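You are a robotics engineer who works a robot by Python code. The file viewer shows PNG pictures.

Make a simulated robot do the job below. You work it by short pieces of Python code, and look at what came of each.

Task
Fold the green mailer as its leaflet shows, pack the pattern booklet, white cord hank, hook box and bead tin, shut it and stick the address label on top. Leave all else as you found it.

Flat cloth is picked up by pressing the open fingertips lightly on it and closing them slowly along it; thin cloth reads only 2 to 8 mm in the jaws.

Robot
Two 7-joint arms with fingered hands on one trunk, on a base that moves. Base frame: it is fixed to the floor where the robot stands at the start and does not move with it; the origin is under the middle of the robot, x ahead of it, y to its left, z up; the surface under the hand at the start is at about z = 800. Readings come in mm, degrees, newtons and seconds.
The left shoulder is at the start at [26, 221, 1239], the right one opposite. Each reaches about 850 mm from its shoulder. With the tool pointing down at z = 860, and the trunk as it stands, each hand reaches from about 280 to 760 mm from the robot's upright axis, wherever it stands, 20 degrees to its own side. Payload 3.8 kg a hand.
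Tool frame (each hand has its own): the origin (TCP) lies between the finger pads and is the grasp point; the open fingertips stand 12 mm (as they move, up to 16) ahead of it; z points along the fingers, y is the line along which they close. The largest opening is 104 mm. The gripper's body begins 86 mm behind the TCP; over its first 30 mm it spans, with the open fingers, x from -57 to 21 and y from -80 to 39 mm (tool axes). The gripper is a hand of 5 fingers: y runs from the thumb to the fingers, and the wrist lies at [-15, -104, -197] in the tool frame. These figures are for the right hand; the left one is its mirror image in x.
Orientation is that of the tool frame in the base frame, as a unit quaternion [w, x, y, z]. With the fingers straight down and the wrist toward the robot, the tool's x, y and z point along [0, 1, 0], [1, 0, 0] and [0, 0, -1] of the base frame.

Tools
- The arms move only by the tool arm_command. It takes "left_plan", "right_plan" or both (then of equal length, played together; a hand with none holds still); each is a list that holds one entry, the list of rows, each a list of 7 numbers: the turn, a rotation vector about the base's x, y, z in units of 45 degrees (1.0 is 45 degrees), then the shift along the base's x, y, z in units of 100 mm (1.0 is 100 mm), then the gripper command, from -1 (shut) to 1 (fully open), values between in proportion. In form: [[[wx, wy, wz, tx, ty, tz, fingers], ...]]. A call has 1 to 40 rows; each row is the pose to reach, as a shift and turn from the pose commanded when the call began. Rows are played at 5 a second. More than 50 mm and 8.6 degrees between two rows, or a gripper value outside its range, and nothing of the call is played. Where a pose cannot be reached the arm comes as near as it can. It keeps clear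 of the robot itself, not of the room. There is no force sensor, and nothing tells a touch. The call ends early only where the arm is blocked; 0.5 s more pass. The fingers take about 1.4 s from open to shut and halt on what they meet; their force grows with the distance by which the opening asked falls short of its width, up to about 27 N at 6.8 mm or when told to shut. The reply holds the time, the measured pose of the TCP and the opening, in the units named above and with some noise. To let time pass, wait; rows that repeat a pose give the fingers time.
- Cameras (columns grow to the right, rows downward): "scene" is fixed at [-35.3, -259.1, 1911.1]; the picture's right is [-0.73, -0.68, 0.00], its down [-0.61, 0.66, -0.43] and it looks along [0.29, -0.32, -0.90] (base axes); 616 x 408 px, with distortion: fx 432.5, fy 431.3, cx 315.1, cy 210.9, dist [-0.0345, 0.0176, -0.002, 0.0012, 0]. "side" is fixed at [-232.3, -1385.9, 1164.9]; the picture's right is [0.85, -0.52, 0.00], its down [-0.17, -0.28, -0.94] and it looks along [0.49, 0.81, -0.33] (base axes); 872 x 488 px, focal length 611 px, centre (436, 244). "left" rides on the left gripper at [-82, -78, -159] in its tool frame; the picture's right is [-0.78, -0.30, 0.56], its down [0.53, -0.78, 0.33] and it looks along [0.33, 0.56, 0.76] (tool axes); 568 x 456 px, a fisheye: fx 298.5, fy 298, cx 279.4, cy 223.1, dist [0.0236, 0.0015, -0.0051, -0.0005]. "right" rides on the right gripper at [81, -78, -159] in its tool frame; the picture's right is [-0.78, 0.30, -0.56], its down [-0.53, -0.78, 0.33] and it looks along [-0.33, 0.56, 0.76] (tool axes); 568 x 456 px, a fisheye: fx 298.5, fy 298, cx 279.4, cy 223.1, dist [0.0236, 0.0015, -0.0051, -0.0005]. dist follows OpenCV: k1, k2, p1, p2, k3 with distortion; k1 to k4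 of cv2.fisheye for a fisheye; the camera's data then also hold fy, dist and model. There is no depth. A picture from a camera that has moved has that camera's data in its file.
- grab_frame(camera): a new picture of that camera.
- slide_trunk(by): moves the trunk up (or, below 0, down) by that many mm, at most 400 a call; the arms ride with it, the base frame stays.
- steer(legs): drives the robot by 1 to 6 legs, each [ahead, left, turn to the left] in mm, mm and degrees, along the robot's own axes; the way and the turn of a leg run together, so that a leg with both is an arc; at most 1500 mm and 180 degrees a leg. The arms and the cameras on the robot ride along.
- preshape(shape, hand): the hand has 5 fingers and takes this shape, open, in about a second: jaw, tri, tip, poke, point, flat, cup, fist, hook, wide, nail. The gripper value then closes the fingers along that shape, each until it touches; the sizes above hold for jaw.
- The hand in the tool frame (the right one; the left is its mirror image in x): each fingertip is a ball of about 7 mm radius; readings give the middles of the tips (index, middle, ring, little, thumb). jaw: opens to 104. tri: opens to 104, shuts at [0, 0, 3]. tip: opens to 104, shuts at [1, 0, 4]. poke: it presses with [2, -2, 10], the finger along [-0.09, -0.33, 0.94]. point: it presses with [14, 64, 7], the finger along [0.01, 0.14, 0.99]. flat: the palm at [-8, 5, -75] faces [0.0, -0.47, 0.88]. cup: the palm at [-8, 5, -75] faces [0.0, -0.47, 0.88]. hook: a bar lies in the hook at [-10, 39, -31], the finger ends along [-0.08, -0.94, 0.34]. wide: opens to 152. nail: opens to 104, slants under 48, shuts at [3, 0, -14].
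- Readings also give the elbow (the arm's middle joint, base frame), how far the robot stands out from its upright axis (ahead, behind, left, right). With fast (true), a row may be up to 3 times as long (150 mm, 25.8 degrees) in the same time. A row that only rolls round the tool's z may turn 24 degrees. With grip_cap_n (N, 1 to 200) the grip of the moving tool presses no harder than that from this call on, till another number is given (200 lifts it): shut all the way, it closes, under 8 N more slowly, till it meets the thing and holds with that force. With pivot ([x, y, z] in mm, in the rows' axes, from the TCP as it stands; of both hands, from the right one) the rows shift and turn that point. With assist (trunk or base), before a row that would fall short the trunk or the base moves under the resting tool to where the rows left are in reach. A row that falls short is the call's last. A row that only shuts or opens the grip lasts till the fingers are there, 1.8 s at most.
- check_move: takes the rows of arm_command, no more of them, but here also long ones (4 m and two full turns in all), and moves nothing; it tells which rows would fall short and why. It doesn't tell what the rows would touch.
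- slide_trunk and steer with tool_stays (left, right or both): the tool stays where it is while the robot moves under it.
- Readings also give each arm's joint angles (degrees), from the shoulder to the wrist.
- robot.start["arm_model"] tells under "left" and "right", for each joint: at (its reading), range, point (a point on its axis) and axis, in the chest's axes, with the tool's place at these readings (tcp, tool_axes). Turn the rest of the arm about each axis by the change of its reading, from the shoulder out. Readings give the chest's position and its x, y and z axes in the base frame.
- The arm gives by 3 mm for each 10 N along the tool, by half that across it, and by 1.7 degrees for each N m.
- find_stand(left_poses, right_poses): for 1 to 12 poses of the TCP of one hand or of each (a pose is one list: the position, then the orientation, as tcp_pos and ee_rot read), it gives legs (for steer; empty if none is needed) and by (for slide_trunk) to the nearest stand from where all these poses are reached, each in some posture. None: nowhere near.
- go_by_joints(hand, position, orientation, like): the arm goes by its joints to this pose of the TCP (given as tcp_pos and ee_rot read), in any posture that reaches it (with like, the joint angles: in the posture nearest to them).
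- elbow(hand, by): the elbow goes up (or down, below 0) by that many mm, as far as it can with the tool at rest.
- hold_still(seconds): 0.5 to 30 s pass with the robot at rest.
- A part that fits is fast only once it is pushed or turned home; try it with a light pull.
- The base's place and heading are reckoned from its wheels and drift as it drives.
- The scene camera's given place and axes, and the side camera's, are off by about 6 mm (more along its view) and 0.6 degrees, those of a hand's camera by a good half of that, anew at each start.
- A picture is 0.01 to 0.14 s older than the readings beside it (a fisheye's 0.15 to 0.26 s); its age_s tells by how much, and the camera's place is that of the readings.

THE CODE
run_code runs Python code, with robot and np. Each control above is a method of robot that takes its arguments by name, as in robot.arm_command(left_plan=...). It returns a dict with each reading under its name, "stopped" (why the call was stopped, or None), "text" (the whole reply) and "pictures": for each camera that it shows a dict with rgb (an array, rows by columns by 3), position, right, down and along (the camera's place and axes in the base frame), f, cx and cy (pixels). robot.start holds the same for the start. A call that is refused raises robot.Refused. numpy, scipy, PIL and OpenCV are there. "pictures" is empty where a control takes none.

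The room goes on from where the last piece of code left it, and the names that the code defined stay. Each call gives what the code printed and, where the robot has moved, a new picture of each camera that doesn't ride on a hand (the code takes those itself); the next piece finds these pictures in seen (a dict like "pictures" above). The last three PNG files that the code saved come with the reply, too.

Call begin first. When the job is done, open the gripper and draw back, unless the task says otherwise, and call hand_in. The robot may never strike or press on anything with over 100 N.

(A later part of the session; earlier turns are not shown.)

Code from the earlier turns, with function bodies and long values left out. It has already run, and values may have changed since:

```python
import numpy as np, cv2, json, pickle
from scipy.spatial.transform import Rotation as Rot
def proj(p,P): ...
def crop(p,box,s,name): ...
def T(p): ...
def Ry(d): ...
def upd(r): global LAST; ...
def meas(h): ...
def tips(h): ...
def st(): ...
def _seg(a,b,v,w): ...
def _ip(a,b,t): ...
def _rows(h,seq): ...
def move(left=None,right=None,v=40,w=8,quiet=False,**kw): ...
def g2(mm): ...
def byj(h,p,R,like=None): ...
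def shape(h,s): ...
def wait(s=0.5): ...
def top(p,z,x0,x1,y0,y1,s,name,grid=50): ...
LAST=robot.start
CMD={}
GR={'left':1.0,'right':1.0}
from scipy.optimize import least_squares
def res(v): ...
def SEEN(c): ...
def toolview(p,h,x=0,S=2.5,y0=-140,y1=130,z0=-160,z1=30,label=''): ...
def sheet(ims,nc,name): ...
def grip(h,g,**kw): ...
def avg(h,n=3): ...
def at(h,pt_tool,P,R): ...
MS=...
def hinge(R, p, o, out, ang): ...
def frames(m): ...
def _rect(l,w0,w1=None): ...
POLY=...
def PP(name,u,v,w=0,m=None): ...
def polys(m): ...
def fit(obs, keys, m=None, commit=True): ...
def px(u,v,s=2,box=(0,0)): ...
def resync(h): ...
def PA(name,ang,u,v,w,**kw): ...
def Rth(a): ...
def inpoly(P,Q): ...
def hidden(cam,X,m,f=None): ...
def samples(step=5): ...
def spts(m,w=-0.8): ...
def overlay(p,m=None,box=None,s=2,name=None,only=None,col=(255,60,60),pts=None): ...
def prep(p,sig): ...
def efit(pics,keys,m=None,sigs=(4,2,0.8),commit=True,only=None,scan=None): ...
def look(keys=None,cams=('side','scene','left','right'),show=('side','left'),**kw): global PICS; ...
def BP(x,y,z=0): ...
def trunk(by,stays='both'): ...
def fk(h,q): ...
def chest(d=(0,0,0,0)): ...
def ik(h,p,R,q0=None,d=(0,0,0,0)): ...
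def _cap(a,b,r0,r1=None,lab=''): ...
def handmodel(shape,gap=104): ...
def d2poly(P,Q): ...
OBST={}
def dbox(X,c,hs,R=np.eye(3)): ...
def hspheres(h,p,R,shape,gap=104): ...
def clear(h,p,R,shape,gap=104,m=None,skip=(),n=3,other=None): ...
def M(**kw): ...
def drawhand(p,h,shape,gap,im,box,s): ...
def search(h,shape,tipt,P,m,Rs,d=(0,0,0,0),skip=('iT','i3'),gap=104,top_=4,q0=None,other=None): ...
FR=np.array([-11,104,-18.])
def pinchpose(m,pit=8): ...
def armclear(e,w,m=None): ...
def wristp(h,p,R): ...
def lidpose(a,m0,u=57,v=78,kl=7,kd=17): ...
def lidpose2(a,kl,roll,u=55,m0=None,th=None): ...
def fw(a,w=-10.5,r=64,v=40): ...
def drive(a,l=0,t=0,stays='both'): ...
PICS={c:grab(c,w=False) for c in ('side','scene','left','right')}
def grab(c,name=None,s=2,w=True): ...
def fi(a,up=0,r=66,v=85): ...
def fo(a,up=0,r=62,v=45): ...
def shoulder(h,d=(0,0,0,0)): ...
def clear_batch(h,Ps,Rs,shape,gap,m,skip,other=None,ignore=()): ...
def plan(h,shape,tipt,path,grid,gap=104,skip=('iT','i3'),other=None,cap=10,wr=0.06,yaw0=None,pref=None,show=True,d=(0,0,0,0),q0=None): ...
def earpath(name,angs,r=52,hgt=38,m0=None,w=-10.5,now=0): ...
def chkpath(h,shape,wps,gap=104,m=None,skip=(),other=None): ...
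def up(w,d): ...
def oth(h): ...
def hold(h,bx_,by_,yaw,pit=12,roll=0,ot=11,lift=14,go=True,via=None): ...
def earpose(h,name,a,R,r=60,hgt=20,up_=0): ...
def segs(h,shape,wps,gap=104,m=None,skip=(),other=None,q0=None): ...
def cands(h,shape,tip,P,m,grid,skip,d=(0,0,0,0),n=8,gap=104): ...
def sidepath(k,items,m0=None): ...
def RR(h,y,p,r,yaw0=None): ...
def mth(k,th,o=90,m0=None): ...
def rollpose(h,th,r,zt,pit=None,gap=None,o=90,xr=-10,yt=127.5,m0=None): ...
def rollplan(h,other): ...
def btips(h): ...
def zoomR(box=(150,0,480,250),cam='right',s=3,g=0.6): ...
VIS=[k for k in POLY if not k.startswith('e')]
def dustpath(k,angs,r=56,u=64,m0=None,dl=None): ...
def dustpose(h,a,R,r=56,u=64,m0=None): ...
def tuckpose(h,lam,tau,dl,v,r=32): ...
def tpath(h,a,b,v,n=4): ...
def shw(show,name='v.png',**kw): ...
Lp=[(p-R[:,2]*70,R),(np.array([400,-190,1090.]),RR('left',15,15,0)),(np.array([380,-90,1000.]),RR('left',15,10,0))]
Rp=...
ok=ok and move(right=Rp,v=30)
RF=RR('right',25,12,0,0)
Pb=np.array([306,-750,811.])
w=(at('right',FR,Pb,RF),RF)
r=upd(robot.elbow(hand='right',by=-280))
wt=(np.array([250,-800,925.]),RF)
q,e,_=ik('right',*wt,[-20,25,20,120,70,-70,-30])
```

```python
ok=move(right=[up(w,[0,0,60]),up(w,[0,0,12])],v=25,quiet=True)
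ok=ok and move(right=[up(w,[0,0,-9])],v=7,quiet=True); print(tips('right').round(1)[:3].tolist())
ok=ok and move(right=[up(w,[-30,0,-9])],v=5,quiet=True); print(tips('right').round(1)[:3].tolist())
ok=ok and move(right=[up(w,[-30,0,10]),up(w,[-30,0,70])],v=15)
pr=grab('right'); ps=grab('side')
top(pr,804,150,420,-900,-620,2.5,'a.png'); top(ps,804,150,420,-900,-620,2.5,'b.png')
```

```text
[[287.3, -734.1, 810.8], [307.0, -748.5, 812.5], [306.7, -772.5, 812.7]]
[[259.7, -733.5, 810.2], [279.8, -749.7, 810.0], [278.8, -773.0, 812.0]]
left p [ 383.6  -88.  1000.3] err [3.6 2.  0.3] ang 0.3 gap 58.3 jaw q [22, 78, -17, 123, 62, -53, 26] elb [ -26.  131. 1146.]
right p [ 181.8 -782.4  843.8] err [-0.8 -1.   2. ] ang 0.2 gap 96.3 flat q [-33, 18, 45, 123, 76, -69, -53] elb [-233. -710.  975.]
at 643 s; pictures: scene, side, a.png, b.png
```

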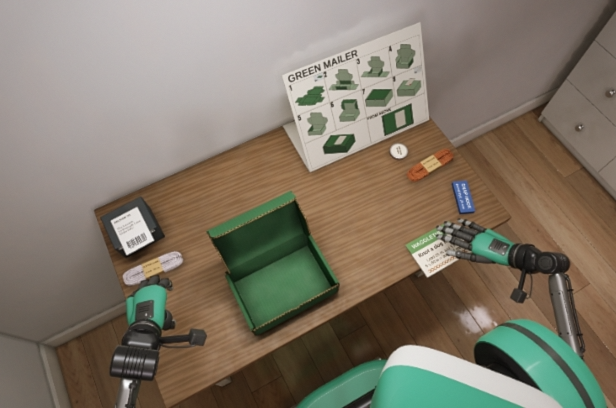

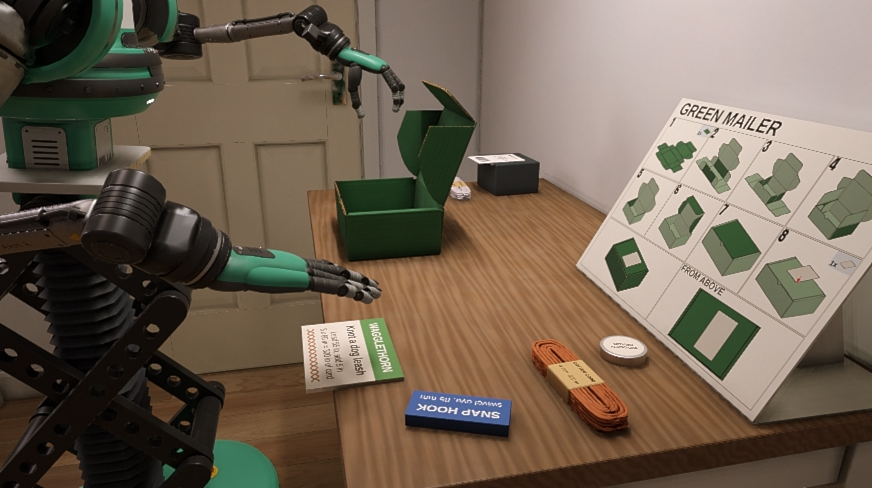

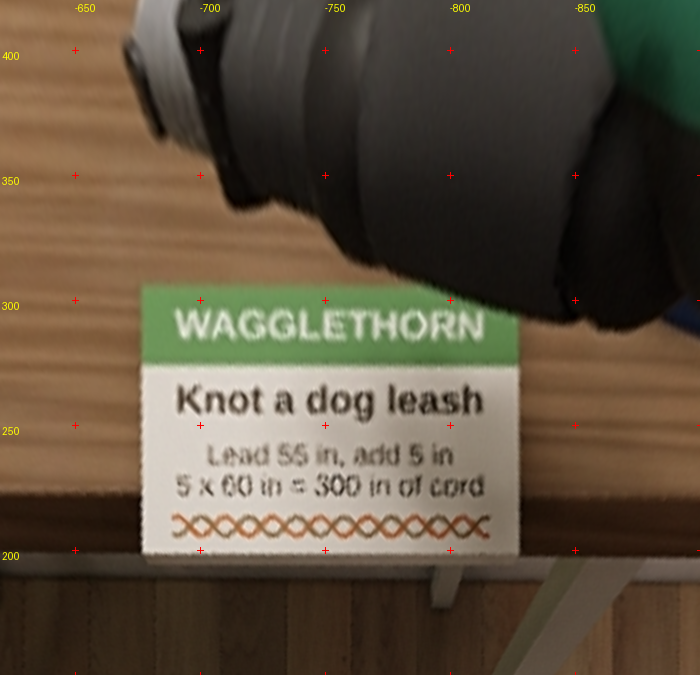

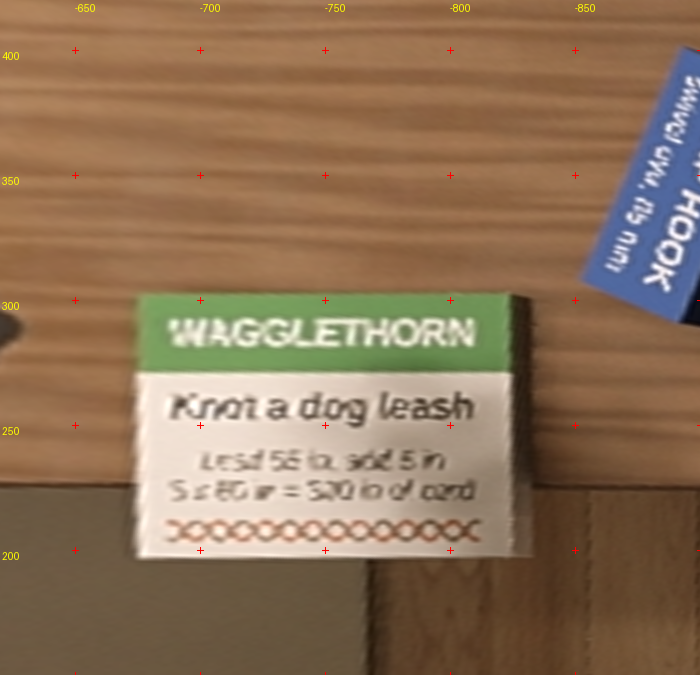

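```python
OBST['booklet']=(np.array([250.5,-752,802.]),np.array([52.5,75,2.]),np.eye(3))
RK=RR('right',0,76,0,0); PK=np.array([211,-752,802.])
path=[(PK+[-45,0,0],RK),(PK,RK),(PK+[0,0,60],RK),(np.array([250,-700,920.]),RR('right',0,62,0,0)),(np.array([290,-520,990.]),RR('right',0,50,0,0)),(np.array([330,-335,990.]),RR('right',0,40,0,0)),(np.array([358,-335,870.]),RR('right',0,40,0,0)),(np.array([340,-335,825.]),RR('right',0,10,0,0))]
for q in ([-40,20,-15,90,50,45,-30],[-40,15,10,90,-150,-50,150],[-40,15,10,90,150,-50,-160],[-40,10,5,90,0,55,0]):
    print('start',q)
    for a,b in zip([path[0]]+path,path):
        for t in (0.25,0.5,0.75,1):
            p,R,_=_ip((*a,0),(*b,0),t); q,e,pts=ik('right',p,R,q)
        print('  ',q.round().astype(int).tolist(),round(e),pts[3].round().astype(int).tolist(),pts[5].round().astype(int).tolist())
```

```text
start [-40, 20, -15, 90, 50, 45, -30]
   [-43, 36, -4, 89, 36, 74, -2] 0 [-237, -763, 1020] [-51, -767, 748]
   [-36, 36, -5, 88, 37, 69, -3] 0 [-215, -763, 1003] [-6, -767, 748]
   [-47, 39, 3, 103, 41, 63, -6] 0 [-241, -778, 1038] [-6, -767, 808]
   [-54, 33, 13, 129, 52, 30, -21] 0 [-272, -759, 1052] [27, -715, 920]
   [-39, -21, -13, 142, 23, -11, -46] 24 [-246, -483, 987] [80, -524, 1008]
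   [-17, -21, -43, 125, -63, -45, 26] 0 [-155, -472, 946] [123, -350, 1074]
   [-14, -17, -33, 107, -73, -32, 49] 0 [-144, -494, 933] [151, -350, 954]
   [-3, -20, -30, 105, -41, -63, 23] 0 [-92, -479, 932] [203, -350, 1001]
start [-40, 15, 10, 90, -150, -50, 150]
   [-40, 48, -17, 89, -130, -82, 169] 0 [-204, -804, 1037] [-51, -767, 748]
   [-33, 48, -19, 88, -128, -77, 169] 0 [-183, -805, 1023] [-6, -767, 748]
   [-46, 56, -10, 103, -121, -75, 164] 0 [-193, -833, 1071] [-6, -767, 808]
   [-62, 59, 9, 129, -101, -53, 144] 0 [-201, -848, 1117] [27, -715, 920]
   [-19, 34, -29, 142, -64, -47, 73] 24 [-159, -746, 962] [80, -524, 1008]
   [2, -3, -49, 125, -56, -65, 41] 0 [-74, -557, 910] [123, -350, 1074]
   [1, 2, -46, 107, -63, -52, 62] 0 [-76, -583, 908] [151, -350, 954]
   [6, -7, -39, 105, -32, -72, 36] 0 [-49, -544, 913] [203, -350, 1001]
start [-40, 15, 10, 90, 150, -50, -160]
   [-33, -3, 32, 89, 161, -69, -145] 0 [-239, -594, 955] [-51, -767, 748]
   [-28, -2, 30, 88, 160, -64, -146] 0 [-215, -601, 941] [-6, -767, 748]
   [-34, -3, 31, 103, 160, -56, -141] 0 [-243, -594, 958] [-6, -767, 808]
   [-44, 2, 22, 129, 152, -23, -134] 0 [-279, -615, 988] [27, -715, 920]
   [-26, 22, -23, 142, 116, 36, -115] 24 [-197, -692, 950] [80, -524, 1008]
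   [-3, -7, -47, 125, 122, 60, -143] 0 [-97, -536, 914] [123, -350, 1074]
   [-3, -2, -43, 107, 114, 47, -121] 0 [-96, -563, 910] [151, -350, 954]
   [3, -11, -36, 105, 145, 69, -148] 0 [-65, -522, 917] [203, -350, 1001]
start [-40, 10, 5, 90, 0, 55, 0]
   [-41, 16, 14, 89, 10, 67, 15] 0 [-261, -681, 987] [-51, -767, 748]
   [-35, 17, 12, 88, 10, 63, 15] 0 [-235, -685, 970] [-6, -767, 748]
   [-43, 17, 17, 103, 12, 55, 15] 0 [-266, -688, 994] [-6, -767, 808]
   [-49, 15, 18, 129, 12, 21, 12] 0 [-287, -680, 1013] [27, -715, 920]
   [-39, -21, -13, 142, 23, -11, -46] 24 [-246, -483, 987] [80, -524, 1008]
   [-17, -21, -43, 125, -63, -45, 26] 0 [-155, -472, 946] [123, -350, 1074]
   [-14, -17, -33, 107, -73, -32, 49] 0 [-144, -494, 933] [151, -350, 954]
   [-3, -20, -30, 105, -41, -63, 23] 0 [-92, -479, 932] [203, -350, 1001]
at 643 s; pictures: none, as the robot has not moved
```

```python
path=[(PK+[-45,0,0],RK),(PK,RK),(PK+[0,0,60],RK),(np.array([300,-720,930.]),RR('right',0,60,0,0)),(np.array([350,-600,975.]),RR('right',0,45,0,0)),(np.array([340,-470,985.]),RR('right',0,40,0,0)),(np.array([340,-335,985.]),RR('right',0,40,0,0)),(np.array([358,-335,870.]),RR('right',0,40,0,0)),(np.array([340,-335,825.]),RR('right',0,10,0,0))]
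for q in ([-30,35,-10,70,40,70,-5],[-30,40,-15,70,-130,-80,165]):
    print('start',q)
    for a,b in zip([path[0]]+path,path):
        for t in (0.25,0.5,0.75,1):
            p,R,_=_ip((*a,0),(*b,0),t); q,e,pts=ik('right',p,R,q,(0,0,0,70))
        print('  ',q.round().astype(int).tolist(),round(e),pts[3].round().astype(int).tolist(),pts[5].round().astype(int).tolist())
```

```text
start [-30, 35, -10, 70, 40, 70, -5]
   [-28, 32, -15, 67, 35, 83, 1] 0 [-192, -745, 1045] [-51, -767, 748]
   [-22, 32, -16, 65, 35, 79, 1] 0 [-168, -743, 1034] [-6, -767, 748]
   [-34, 38, -9, 85, 39, 72, -4] 0 [-205, -769, 1071] [-6, -767, 808]
   [-38, 38, 4, 113, 55, 31, -20] 0 [-215, -777, 1085] [77, -735, 938]
   [-22, -12, 8, 130, 29, -24, -35] 0 [-181, -539, 1002] [137, -615, 1041]
   [-26, -21, -16, 131, -20, -25, -6] 0 [-193, -482, 1026] [133, -485, 1069]
   [-20, -21, -35, 116, -69, -33, 37] 0 [-168, -474, 1019] [133, -350, 1069]
   [-12, -15, -30, 95, -89, -28, 71] 0 [-136, -505, 998] [151, -350, 954]
   [-5, -21, -25, 96, -43, -51, 27] 0 [-100, -479, 1002] [203, -350, 1001]
start [-30, 40, -15, 70, -130, -80, 165]
   [-15, 48, -51, 67, -117, -96, 170] 0 [-133, -798, 1066] [-51, -767, 748]
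   [-7, 48, -54, 65, -114, -93, 170] 0 [-108, -797, 1060] [-6, -767, 748]
   [-14, 61, -52, 85, -109, -91, 163] 0 [-115, -839, 1111] [-6, -767, 808]
   [-11, 78, -46, 113, -86, -68, 146] 0 [-82, -877, 1189] [77, -735, 938]
   [5, 68, -44, 130, -47, -54, 102] 0 [-59, -859, 1143] [137, -615, 1041]
   [15, 42, -55, 131, -40, -68, 75] 0 [-21, -775, 1046] [133, -485, 1069]
   [22, 16, -65, 116, -48, -76, 68] 0 [17, -650, 999] [133, -350, 1069]
   [21, 15, -68, 95, -57, -66, 87] 0 [10, -645, 996] [151, -350, 954]
   [23, 11, -60, 96, -20, -72, 65] 0 [27, -628, 999] [203, -350, 1001]
at 643 s; pictures: none, as the robot has not moved
```

```python
move(right=[(np.array([140,-800,880.]),RF)],quiet=True)
trunk(70); shape('right','tri'); grip('right',g2(44))
wt=(PK+[-85,-10,45],RK); q,e,_=ik('right',*wt,[-10,60,-58,80,-108,-98,160]); print(q.round(),e)
print(CMD['right'][0])
```

```text
None [-346.0, 110.0] []
left p [383.6 -88.2 999.8] err [ 3.6  1.8 -0.2] ang 0.3 gap 58.3 jaw q [17, 71, -24, 116, 52, -48, 25] elb [ -35.  120. 1175.]
right p [ 140.2 -799.2  878.6] err [ 0.2  0.8 -1.4] ang 0.1 gap 96.3 flat q [-37, 14, 47, 117, 79, -69, -63] elb [-254. -687. 1046.]
[ -18.   61.  -62.   80. -108. -103.  164.] 0.0002074886535251003
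[ 140. -800.  880.]
at 649 s; pictures: scene, side
```

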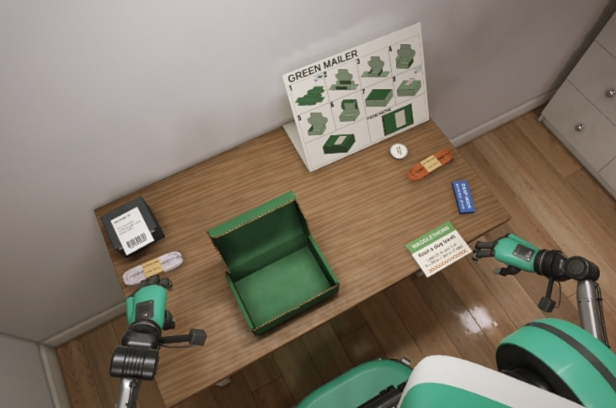

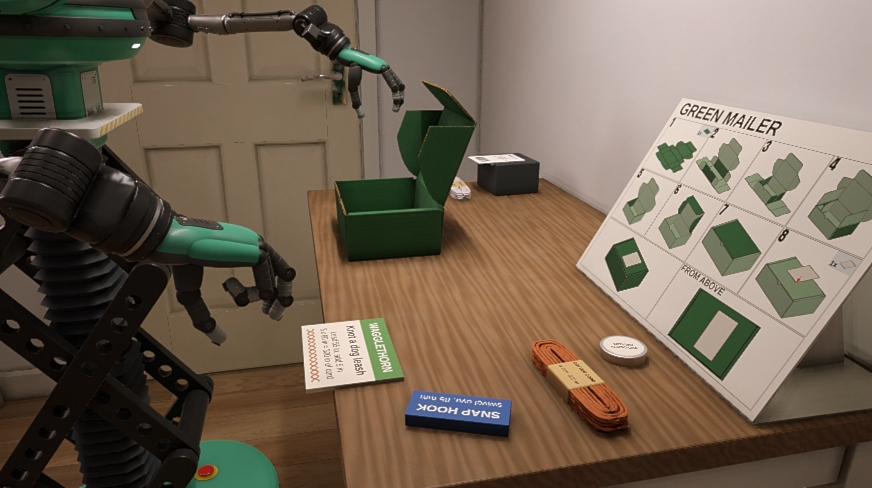

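```python
def jsim(h,q0,q1,shape='jaw',gap=44):
    c,C=chest(); out=[]
    for t in np.linspace(0,1,13):
        q=np.array(q0)+(np.array(q1)-np.array(q0))*t; a,b,_=fk(h,q); p=c+C@a; R=C@b
        out.append((p.round().astype(int).tolist(),clear(h,p,R,shape,gap,n=1)[0][:2]))
    return out
q0=LAST['right_joint angles']
for like in ([-10,60,-58,80,-108,-98,160],[-35,35,-10,80,40,75,-5]):
    q,e,_=ik('right',*wt,like); print(q.round()); print(jsim('right',q0,q))
def chkseq(h,wps):
    r=robot.check_move(**{h+'_plan':[_rows(h,[(np.array(w[0],float),w[1],GR[h]) for w in wps])]}); return r['text']
print(chkseq('right',[wt]+path))
```

```text
[ -18.   61.  -62.   80. -108. -103.  164.]
[([141, -801, 880], (75.0, 'booklet')), ([124, -783, 824], (32.7, 'booklet')), ([100, -778, 779], (30.3, 'booklet')), ([76, -786, 747], (40.7, 'booklet')), ([57, -807, 727], (54.5, 'booklet')), ([47, -838, 719], (50.0, 'booklet')), ([51, -872, 724], (43.2, 'booklet')), ([68, -900, 742], (47.9, 'booklet')), ([97, -914, 767], (52.3, 'booklet')), ([129, -906, 796], (62.2, 'booklet')), ([153, -873, 822], (59.9, 'booklet')), ([155, -821, 839], (42.9, 'booklet')), ([126, -762, 847], (70.4, 'booklet'))]
[-43.  37. -10.  80.  38.  82.  -2.]
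[([141, -801, 880], (75.0, 'booklet')), ([165, -817, 857], (49.5, 'booklet')), ([184, -832, 837], (29.8, 'booklet')), ([199, -846, 820], (16.9, 'booklet')), ([209, -857, 806], (6.2, 'table')), ([215, -864, 798], (-0.3, 'table')), ([217, -866, 794], (-1.7, 'table')), ([216, -862, 794], (1.8, 'table')), ([210, -852, 799], (9.5, 'table')), ([200, -836, 807], (16.6, 'booklet')), ([183, -814, 818], (21.1, 'booklet')), ([158, -789, 832], (40.3, 'booklet')), ([126, -762, 847], (70.4, 'booklet'))]
every row is in reach
right fingertips at the last pose, as now bent (base frame): [[250.0, -425.0, 826.0], [245.0, -442.0, 826.0], [196.0, -443.0, 879.0], [191.0, -452.0, 884.0], [192.0, -415.0, 817.0]]
at 649 s; pictures: scene, side
```

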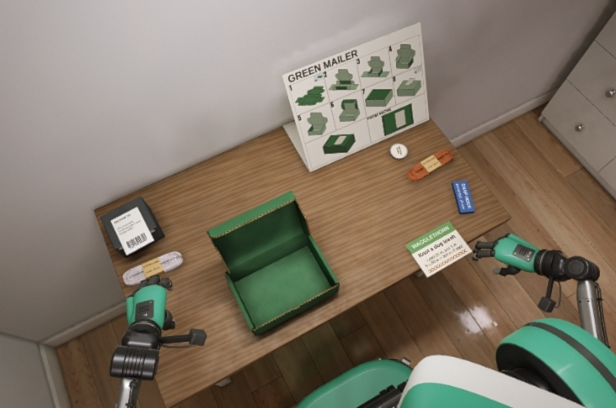

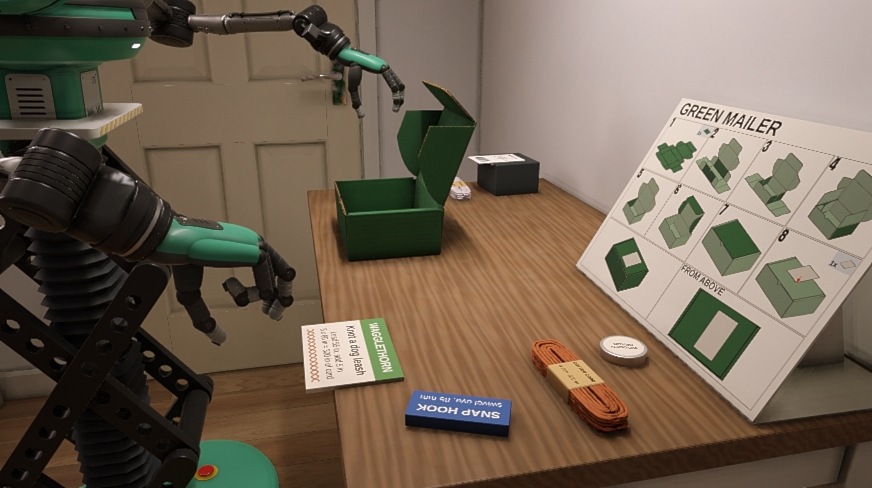

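```python
ok=move(right=[(np.array([120,-790,880.]),RF),(wt[0]+[0,-20,20],RK),(PK+[-50,0,0],RK)],v=20,w=5)
print(tips('right').round(1).tolist())
print(chkseq('right',path[1:])[:200])
pr=grab('right','a.png',1.6)
```

```text
left p [ 383.5  -88.1 1000.6] err [3.5 1.9 0.6] ang 0.3 gap 58.3 jaw q [17, 71, -23, 117, 52, -48, 25] elb [ -35.  120. 1175.]
right p [ 160.3 -750.7  804.6] err [-0.7  1.3  2.6] ang 0.3 gap 44.1 tri q [-24, -1, 35, 66, 156, -79, -148] elb [-200. -605.  999.]
[[171.0, -742.2, 831.0], [170.7, -759.3, 831.7], [104.4, -776.0, 811.5], [98.6, -786.6, 811.4], [156.3, -750.7, 774.3]]
every row is in reach
right fingertips at the last pose, as now bent (base frame): [[249.0, -425.0, 826.0], [245.0, -442.0, 826.0], [196.0, -443.0, 879.0], [191.0, -452.0, 884.0], [192.0, -415.0, 817.
at 654 s; pictures: scene, side, a.png
```

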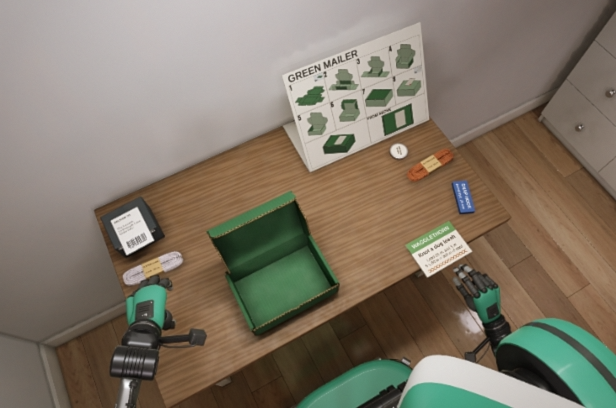

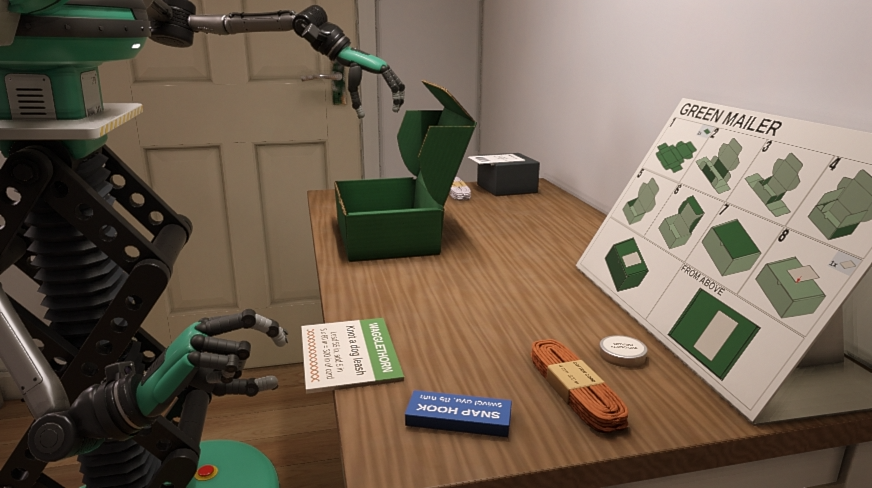

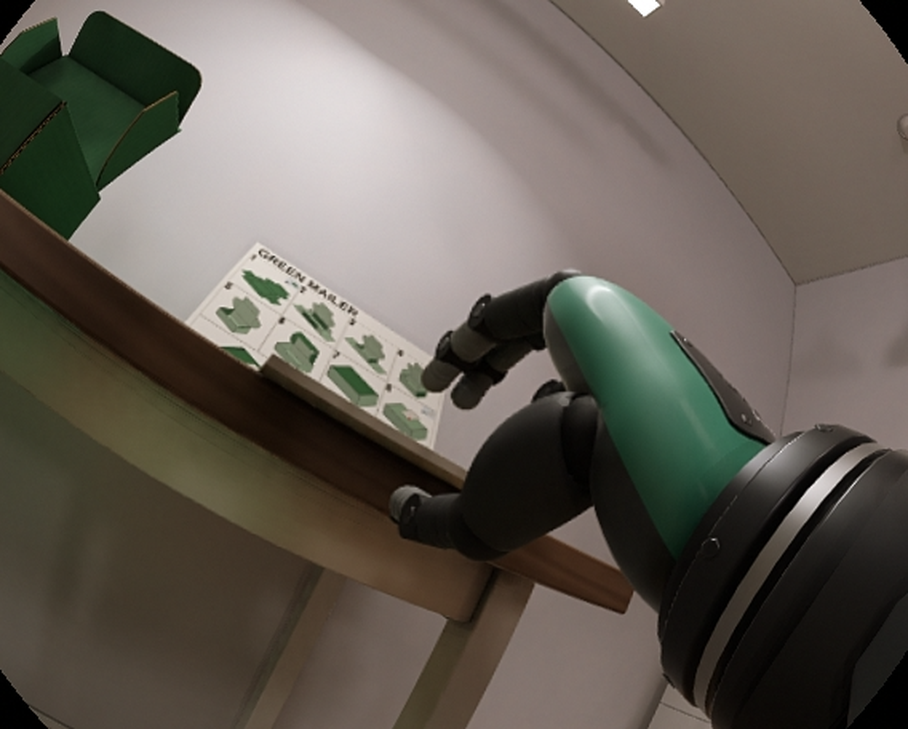

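```python
PK=np.array([213,-753,800.5])
ok=move(right=[(PK,RK,g2(30))],v=10,quiet=True); print(tips('right').round(1).tolist())
grip('right',-1,grip_cap_n=18); print(LAST['right_finger_gap'],tips('right').round(1).tolist())
ok=ok and move(right=[(PK+[0,0,20],RK),(PK+[5,0,65],RK)],v=8)
pr=grab('right','a.png',1.6)
```

```text
[[223.1, -745.4, 821.1], [224.1, -762.0, 821.0], [159.4, -778.3, 807.2], [154.1, -789.4, 807.7], [211.3, -752.9, 777.7]]
5.0 [[220.4, -745.0, 810.9], [219.6, -761.9, 811.0], [150.2, -777.7, 811.6], [144.4, -790.1, 812.4], [214.2, -753.2, 796.4]]
left p [ 383.7  -88.  1000.4] err [3.7 2.  0.4] ang 0.3 gap 58.3 jaw q [17, 71, -23, 117, 52, -48, 25] elb [ -35.  120. 1175.]
right p [ 217.9 -754.9  865.2] err [-0.1 -1.9 -0.3] ang 0.1 gap 3.6 tri q [-26, -2, 31, 83, 157, -64, -145] elb [-210. -604. 1003.]
at 661 s; pictures: scene, side, a.png
```

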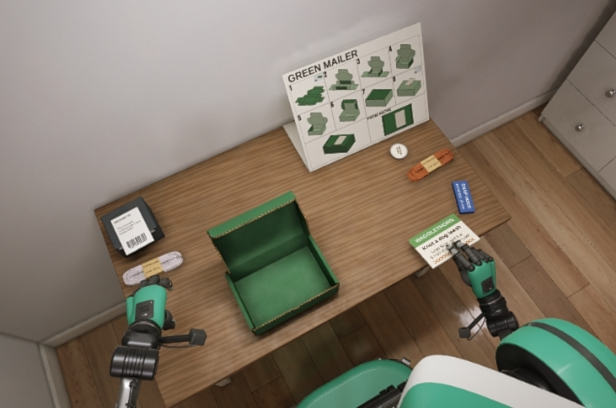

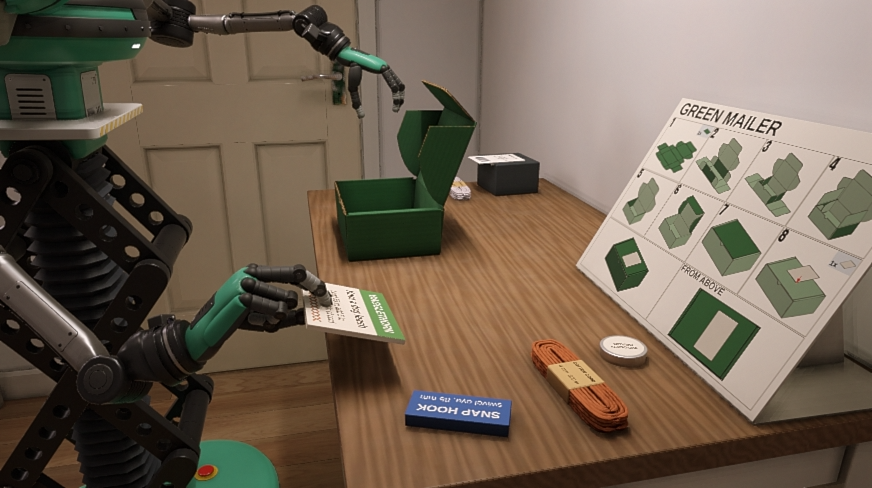

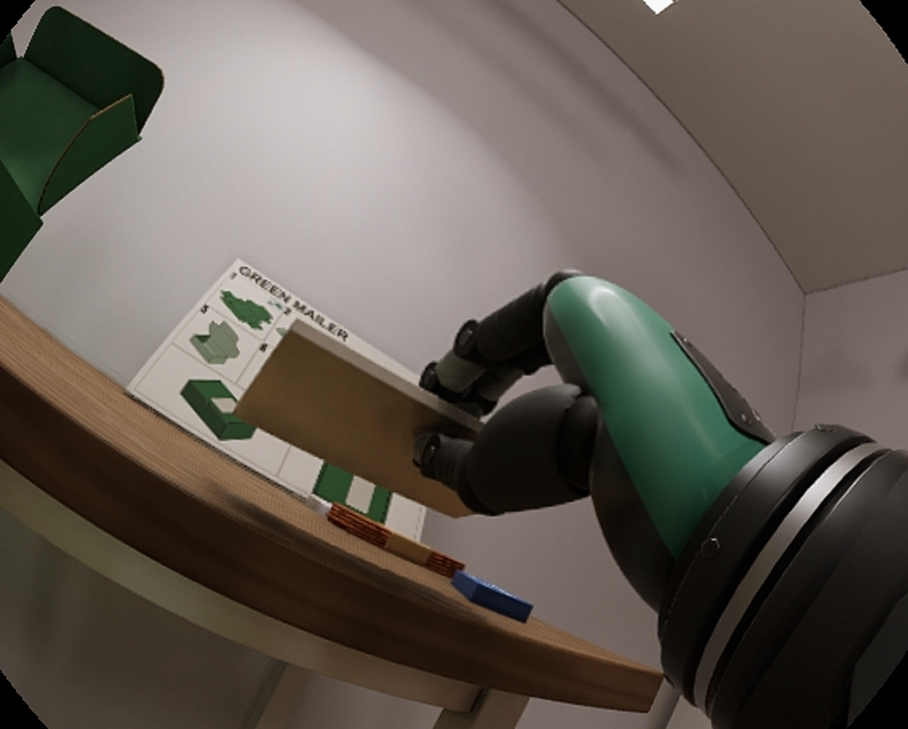

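```python
ps=grab('side'); crop(ps,(280,260,430,360),6,'b.png')
BK=np.array([[0,75,0],[0,-75,0],[105,-75,0],[105,75,0]],float)  # near-left, near-right, far-right, far-left (bottom)
obs=[(pr,px(290,328,1.6),BK[0]),(pr,px(235,412,1.6),BK[3]),(pr,px(455,517,1.6),BK[2]),(ps,np.array([306.5,322.5]),BK[1]+[0,0,4]),(ps,np.array([405,339.]),BK[2]+[0,0,4]),(ps,np.array([382.5,293.]),BK[3]+[0,0,4])]
def rs(x): return np.concatenate([proj(p,x[:3]+Rot.from_rotvec(x[3:]).as_matrix()@X)[0]-uv for p,uv,X in obs])
s=least_squares(rs,np.r_[203,-752,868,0,0.3,0]); print(s.x[:3].round(1),np.degrees(s.x[3:]).round(1),s.fun.round(1))
p,R=meas('right'); HB=(R.T@(s.x[:3]-p),R.T@Rot.from_rotvec(s.x[3:]).as_matrix()); print(HB[0].round(1),HB[1].round(2))
def edgepts(C,n=8): return np.concatenate([np.linspace(a,b,n,endpoint=False) for a,b in zip(C,np.roll(C,-1,0))])
HELD=(edgepts(BK+[0,0,2],12)@HB[1].T+HB[0],2.)
def oclear(p,R,H,m=None,n=2):
    X=p+H[0]@R.T; f=frames(m or MS); out=[]
    for k,P in POLY.items():
        Q=(X-f[k][1])@f[k][0]; out.append((round(float((np.hypot(d2poly(P,Q[:,:2]),Q[:,2]+1.5)-1.5-H[1]).min()),1),k))
    for k,o in OBST.items(): out.append((round(float(dbox(X,*o).min()-H[1]),1),k))
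    return sorted(out)[:n]
def segh(h,shape,wps,H,gap=5,d=(0,0,0,0),q0=None,other=None):
    a=CMD[h]; q=q0
    for w in wps:
        b=(np.array(w[0],float),w[1]); n=_seg(a,b,12,5); worst=(99,); wo=(99,)
        for i,t in enumerate(np.linspace(0,1,n+1)[1:]):
            p,R,_=_ip((*a,0),(*b,0),t); worst=min(worst,clear(h,p,R,shape,gap,None,(),1,other)[0]); wo=min(wo,oclear(p,R,H)[0])
            if i%3==2 or t==1: q,e,pts=ik(h,p,R,q,d)
        print(' ',b[0].round().astype(int).tolist(),worst,wo,q.round().astype(int).tolist(),'e%d'%e,pts[3].round().astype(int).tolist()); a=b
OBST.pop('booklet',None)
CP=[(np.array([270,-750,915.]),RR('right',20,55,0,0)),(np.array([300,-640,965.]),RR('right',40,35,0,0)),(np.array([300,-480,1000.]),RR('right',30,25,0,0)),(np.array([310,-345,1000.]),RR('right',15,25,0,0)),(np.array([335,-335,985.]),RR('right',0,30,0,0))]
segh('right','tip',CP,HELD,d=(0,0,0,90))
```

```text
[ 201.7 -754.1  872.8] [-4.2 16.5  0.4] [-0.1 -0.6 -1.5  0.3  2.3 -0.2  0.7  1.   0.9  0.1 -0.3 -0.6]
[  0.8   3.4 -17.7] [[-0.01  1.    0.07]
 [-0.04 -0.07  1.  ]
 [ 1.    0.    0.04]]
  [270, -750, 915] (55.5, 'table', 'tT') (40.4, 'table') [-24, 21, 20, 80, 145, -51, -126] e0 [-185, -707, 1108]
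  [300, -640, 965] (99,) (61.0, 'table') [-23, 52, -2, 104, 132, -26, -94] e0 [-147, -823, 1186]
  [300, -480, 1000] (94.9, 'dR', 'iT') (24.5, 'oR') [50, 66, -91, 126, 162, 34, -95] e0 [13, -850, 1264]
  [310, -345, 1000] (87.5, 'dR', 'iT') (30.4, 'dR') [29, 30, -72, 116, 159, 66, -111] e0 [34, -717, 1128]
  [335, -335, 985] (98.9, 'tuck', 'i1') (36.4, 'dR') [27, 18, -72, 104, 144, 76, -101] e0 [34, -660, 1107]
at 661 s; pictures: b.png
```

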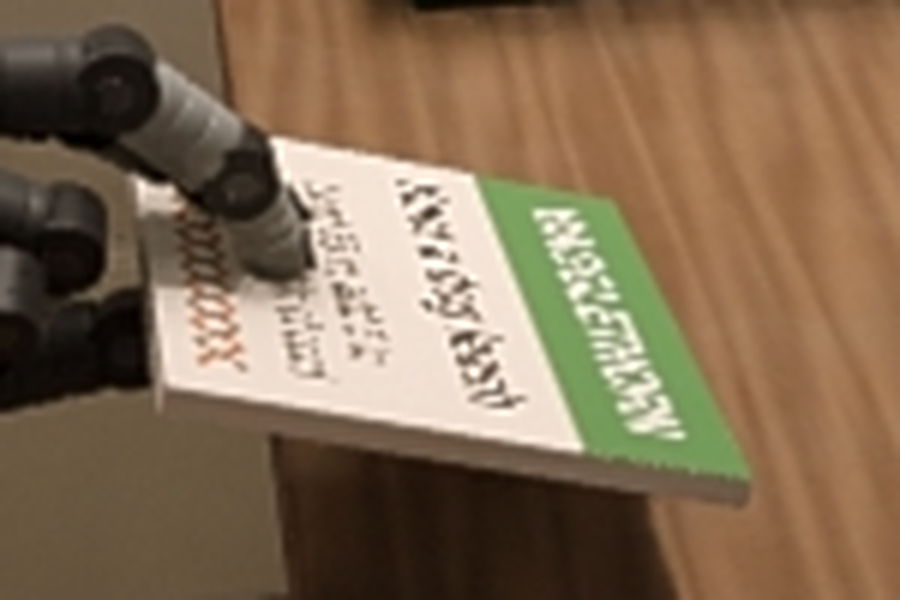

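```python
ok=move(right=CP[:1],v=20,w=5,quiet=True)
trunk(85); print(chkseq('right',CP[1:])[:120])
for w in CP[1:]:
    ok=ok and move(right=[w],v=25,w=5,quiet=True); print(np.round(LAST['right_joint angles']).astype(int).tolist(),T(LAST['right_elbow']).round(),LAST['right_finger_gap'])
st()
look(['x','y','yaw','lid'],show=('side','right'),only=VIS)
p,R=meas('right'); overlay(PICS['side'],box=(290,40,610,290),s=2.8,pts=p+HELD[0]@R.T,name='a.png')
```

```text
None [-431.0, 25.0] []
left p [382.4 -89.5 998. ] err [ 2.4  0.5 -2. ] ang 0.3 gap 58.3 jaw q [13, 62, -29, 107, 44, -40, 22] elb [ -41.   97. 1219.]
right p [ 269.7 -751.5  914.4] err [-0.3 -1.5 -0.6] ang 0.3 gap 3.5 tri q [-23, 18, 23, 80, 138, -52, -121] elb [-186. -696. 1095.]
right hand would fall short: row 3 (row 3: the arm would meet the robot's body; short by 23.0 mm and 3.0 degrees; anothe
[-23, 46, 1, 103, 120, -31, -86] [-158. -806. 1162.] 2.6
[46, 66, -87, 125, 164, 33, -97] [   4. -850. 1261.] 2.9
NOTE None ['right hand out of reach, approached as far as the arm can: row 3 (row 3: joint 5 at its end (1 is at the shoulder); short by 5.0 mm and 1.0 degrees)']
[67, 48, -110, 123, 164, 55, -83] [  89. -798. 1267.] 2.8
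[67, 48, -110, 123, 164, 55, -83] [  89. -798. 1267.] 2.8
left p [ 383.6  -89.  1000.6] err [3.6 1.  0.6] ang 0.3 gap 58.3 jaw q [12, 62, -30, 107, 43, -40, 22] elb [ -41.  100. 1222.]
right p [ 305.2 -419.7  997.9] err [0. 0. 0.] ang 0.0 gap 2.8 tri q [67, 48, -110, 123, 164, 55, -83] elb [  89. -798. 1267.]
fit {'x': 356.2, 'y': -334.4, 'yaw': -0.4, 'lid': -22.3} score 710.0
at 671 s; pictures: scene, side, v.png, a.png
```

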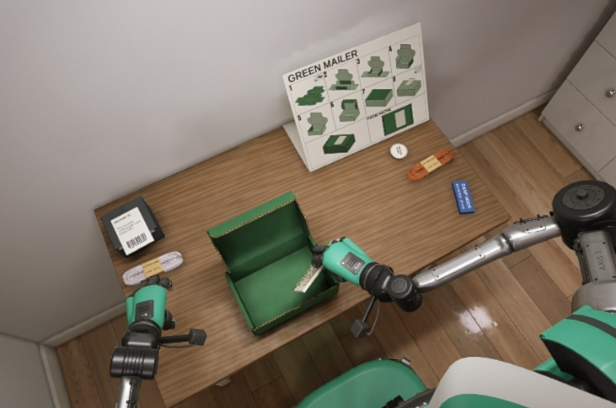

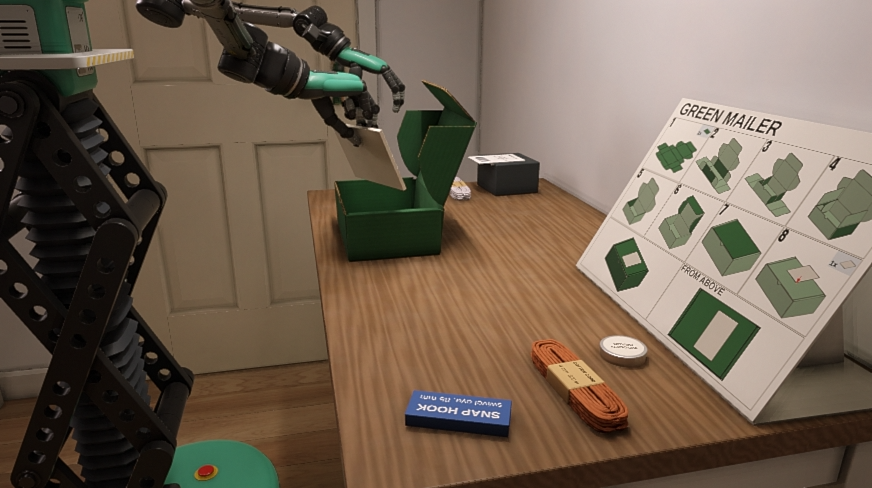

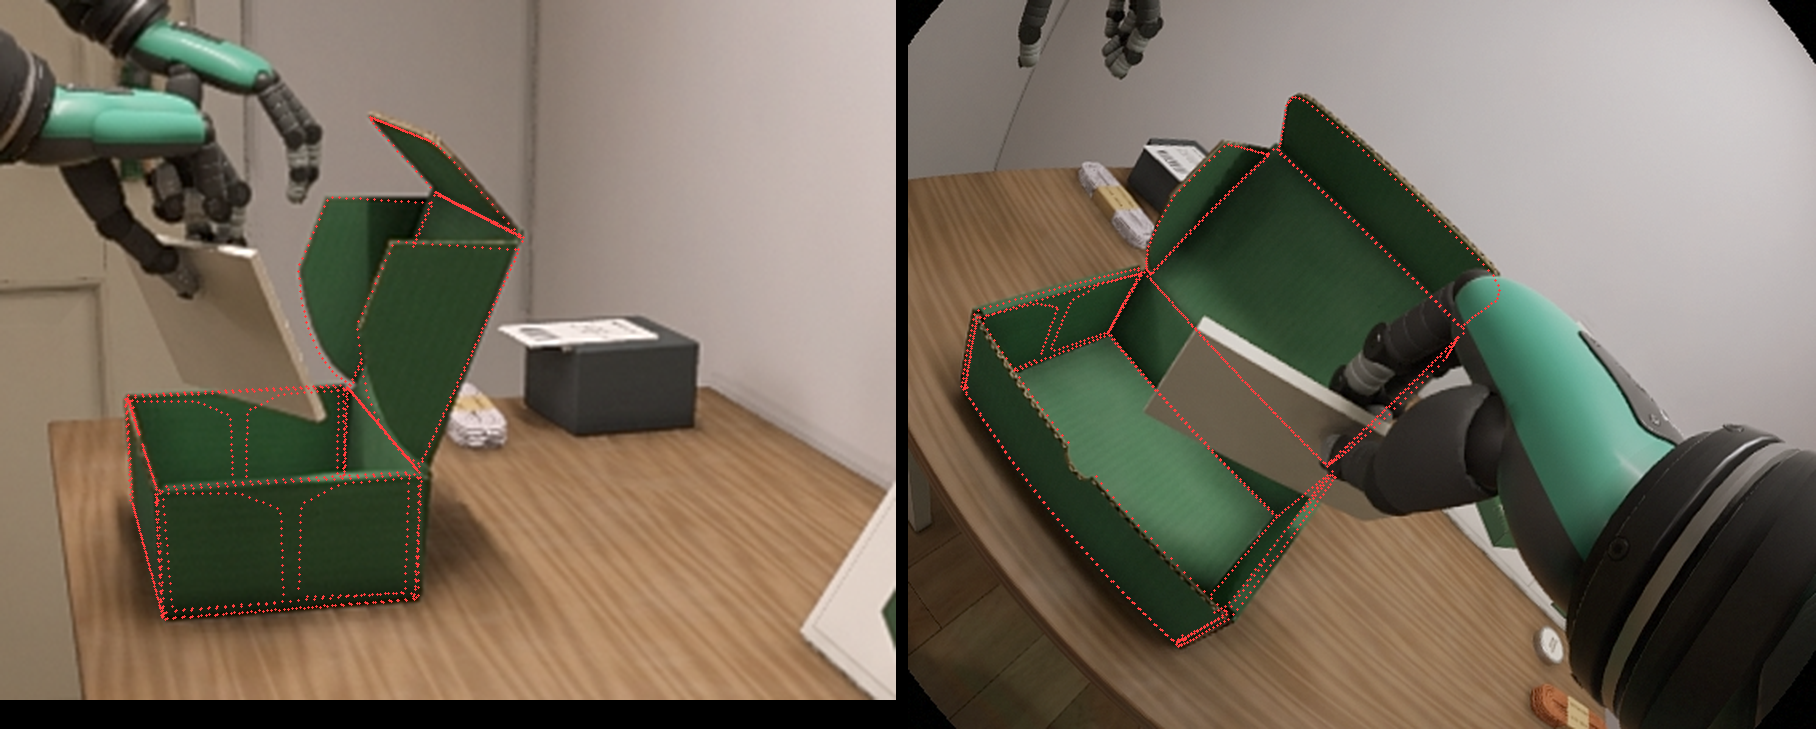

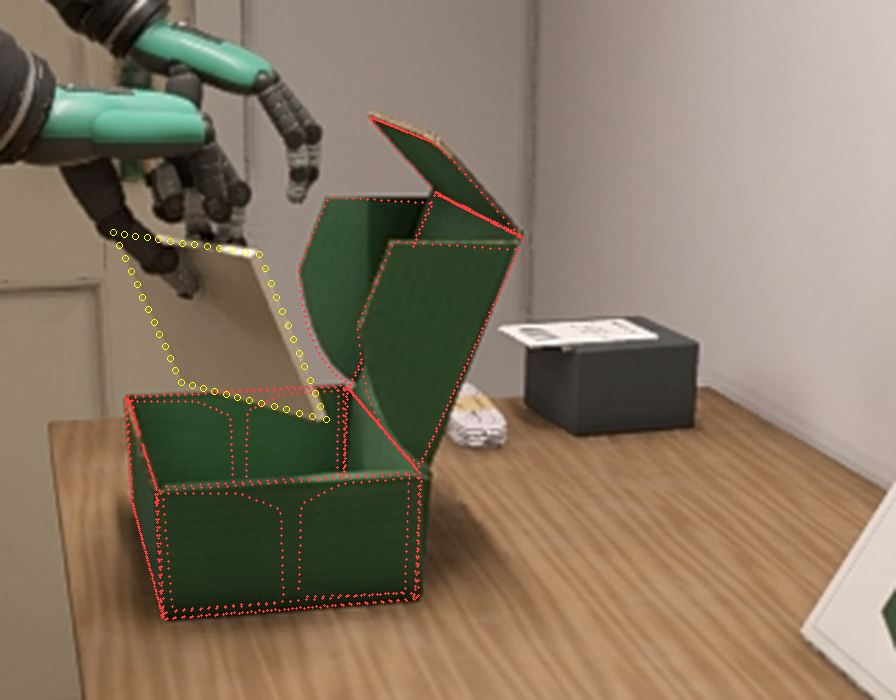

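```python
def bookpose(inc,xe,ze,y=0,roll=0):
    # booklet inclined 'inc' from horizontal, far bottom edge at box (xe,y,ze)
    Rb,pb=frames(MS)['base']; Rk=Rb@Ry(inc); o=pb+Rb@[xe,y,ze]-Rk@[105,0,0]
    R=Rk@HB[1].T; return o-R@HB[0],R
BP=[(np.array([310,-345,1000.]),RR('right',12,25,0,0)),bookpose(58,35,95),bookpose(48,60,30),bookpose(42,68,4)]
for q0 in ([30,25,-70,115,150,60,-110],):
    segh('right','tip',BP,HELD,q0=q0)
r=upd(robot.elbow(hand='right',by=-120)); print(r['stopped']); st()
print(chkseq('right',BP+[(np.array([335,-335,828.]),RR('right',0,15,0))])[:300])
```

```text
[310, -345, 1000] (90.6, 'dR', 'iT') (31.1, 'dR') [13, 21, -57, 115, 154, 63, -123] e0 [-26, -678, 1090]
  [343, -335, 971] (91.6, 'F', 'tT') (33.7, 'dL') [12, 11, -60, 97, 128, 66, -101] e0 [-27, -623, 1079]
  [356, -335, 896] (27.9, 'F', 't1') (12.8, 'Bk') [15, 7, -67, 74, 109, 62, -73] e0 [-15, -606, 1081]
  [358, -335, 864] (-0.7, 'F', 't1') (3.5, 'base') [18, 2, -72, 57, 100, 66, -57] e0 [-4, -580, 1085]
None
left p [ 383.9  -88.6 1000. ] err [3.9 1.4 0. ] ang 0.3 gap 58.3 jaw q [12, 62, -30, 107, 43, -40, 22] elb [ -41.  100. 1222.]
right p [ 304.4 -418.7  998. ] err [-0.8  1.   0.1] ang 0.5 gap 4.5 tri q [59, 50, -103, 122, 164, 54, -87] elb [  73. -800. 1248.]
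every row is in reach
right fingertips at the last pose, as now bent (base frame): [[224.0, -415.0, 828.0], [221.0, -434.0, 829.0], [187.0, -438.0, 891.0], [181.0, -449.0, 896.0], [209.0, -420.0, 826.0]]
at 672 s; pictures: scene, side
```

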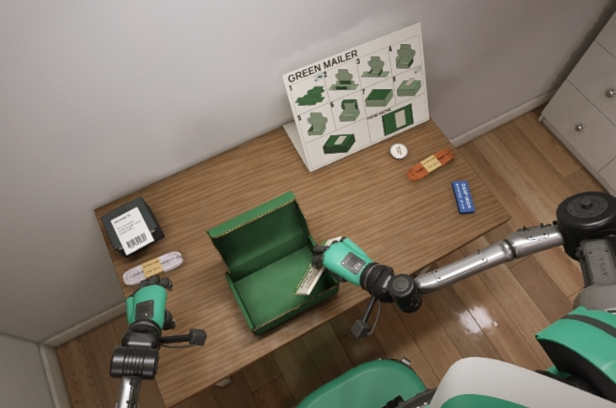

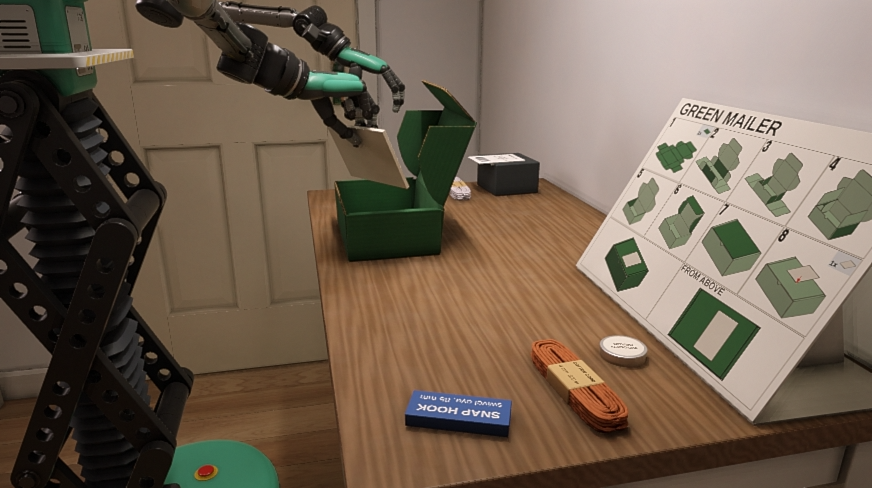

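```python
ok=move(right=BP[:2],v=15,w=4)
wait(0.5); pr=grab('right'); ps=grab('side'); pl=grab('left'); p,R=meas('right'); X=p+HELD[0]@R.T
sheet([overlay(ps,box=(310,90,470,240),s=5,pts=X,only=['none']),overlay(pr,box=(130,160,400,380),s=3.4,pts=X,only=['none'])],2,'a.png')
```

```text
left p [ 383.8  -88.5 1000.1] err [3.8 1.5 0.1] ang 0.3 gap 58.3 jaw q [12, 62, -29, 107, 44, -40, 22] elb [ -41.  100. 1222.]
right p [ 341.5 -334.6  970.8] err [-1.2  0.1  0. ] ang 0.3 gap 3.9 tri q [30, 17, -79, 97, 141, 78, -88] elb [  44. -654. 1115.]
at 676 s; pictures: scene, side, a.png
```

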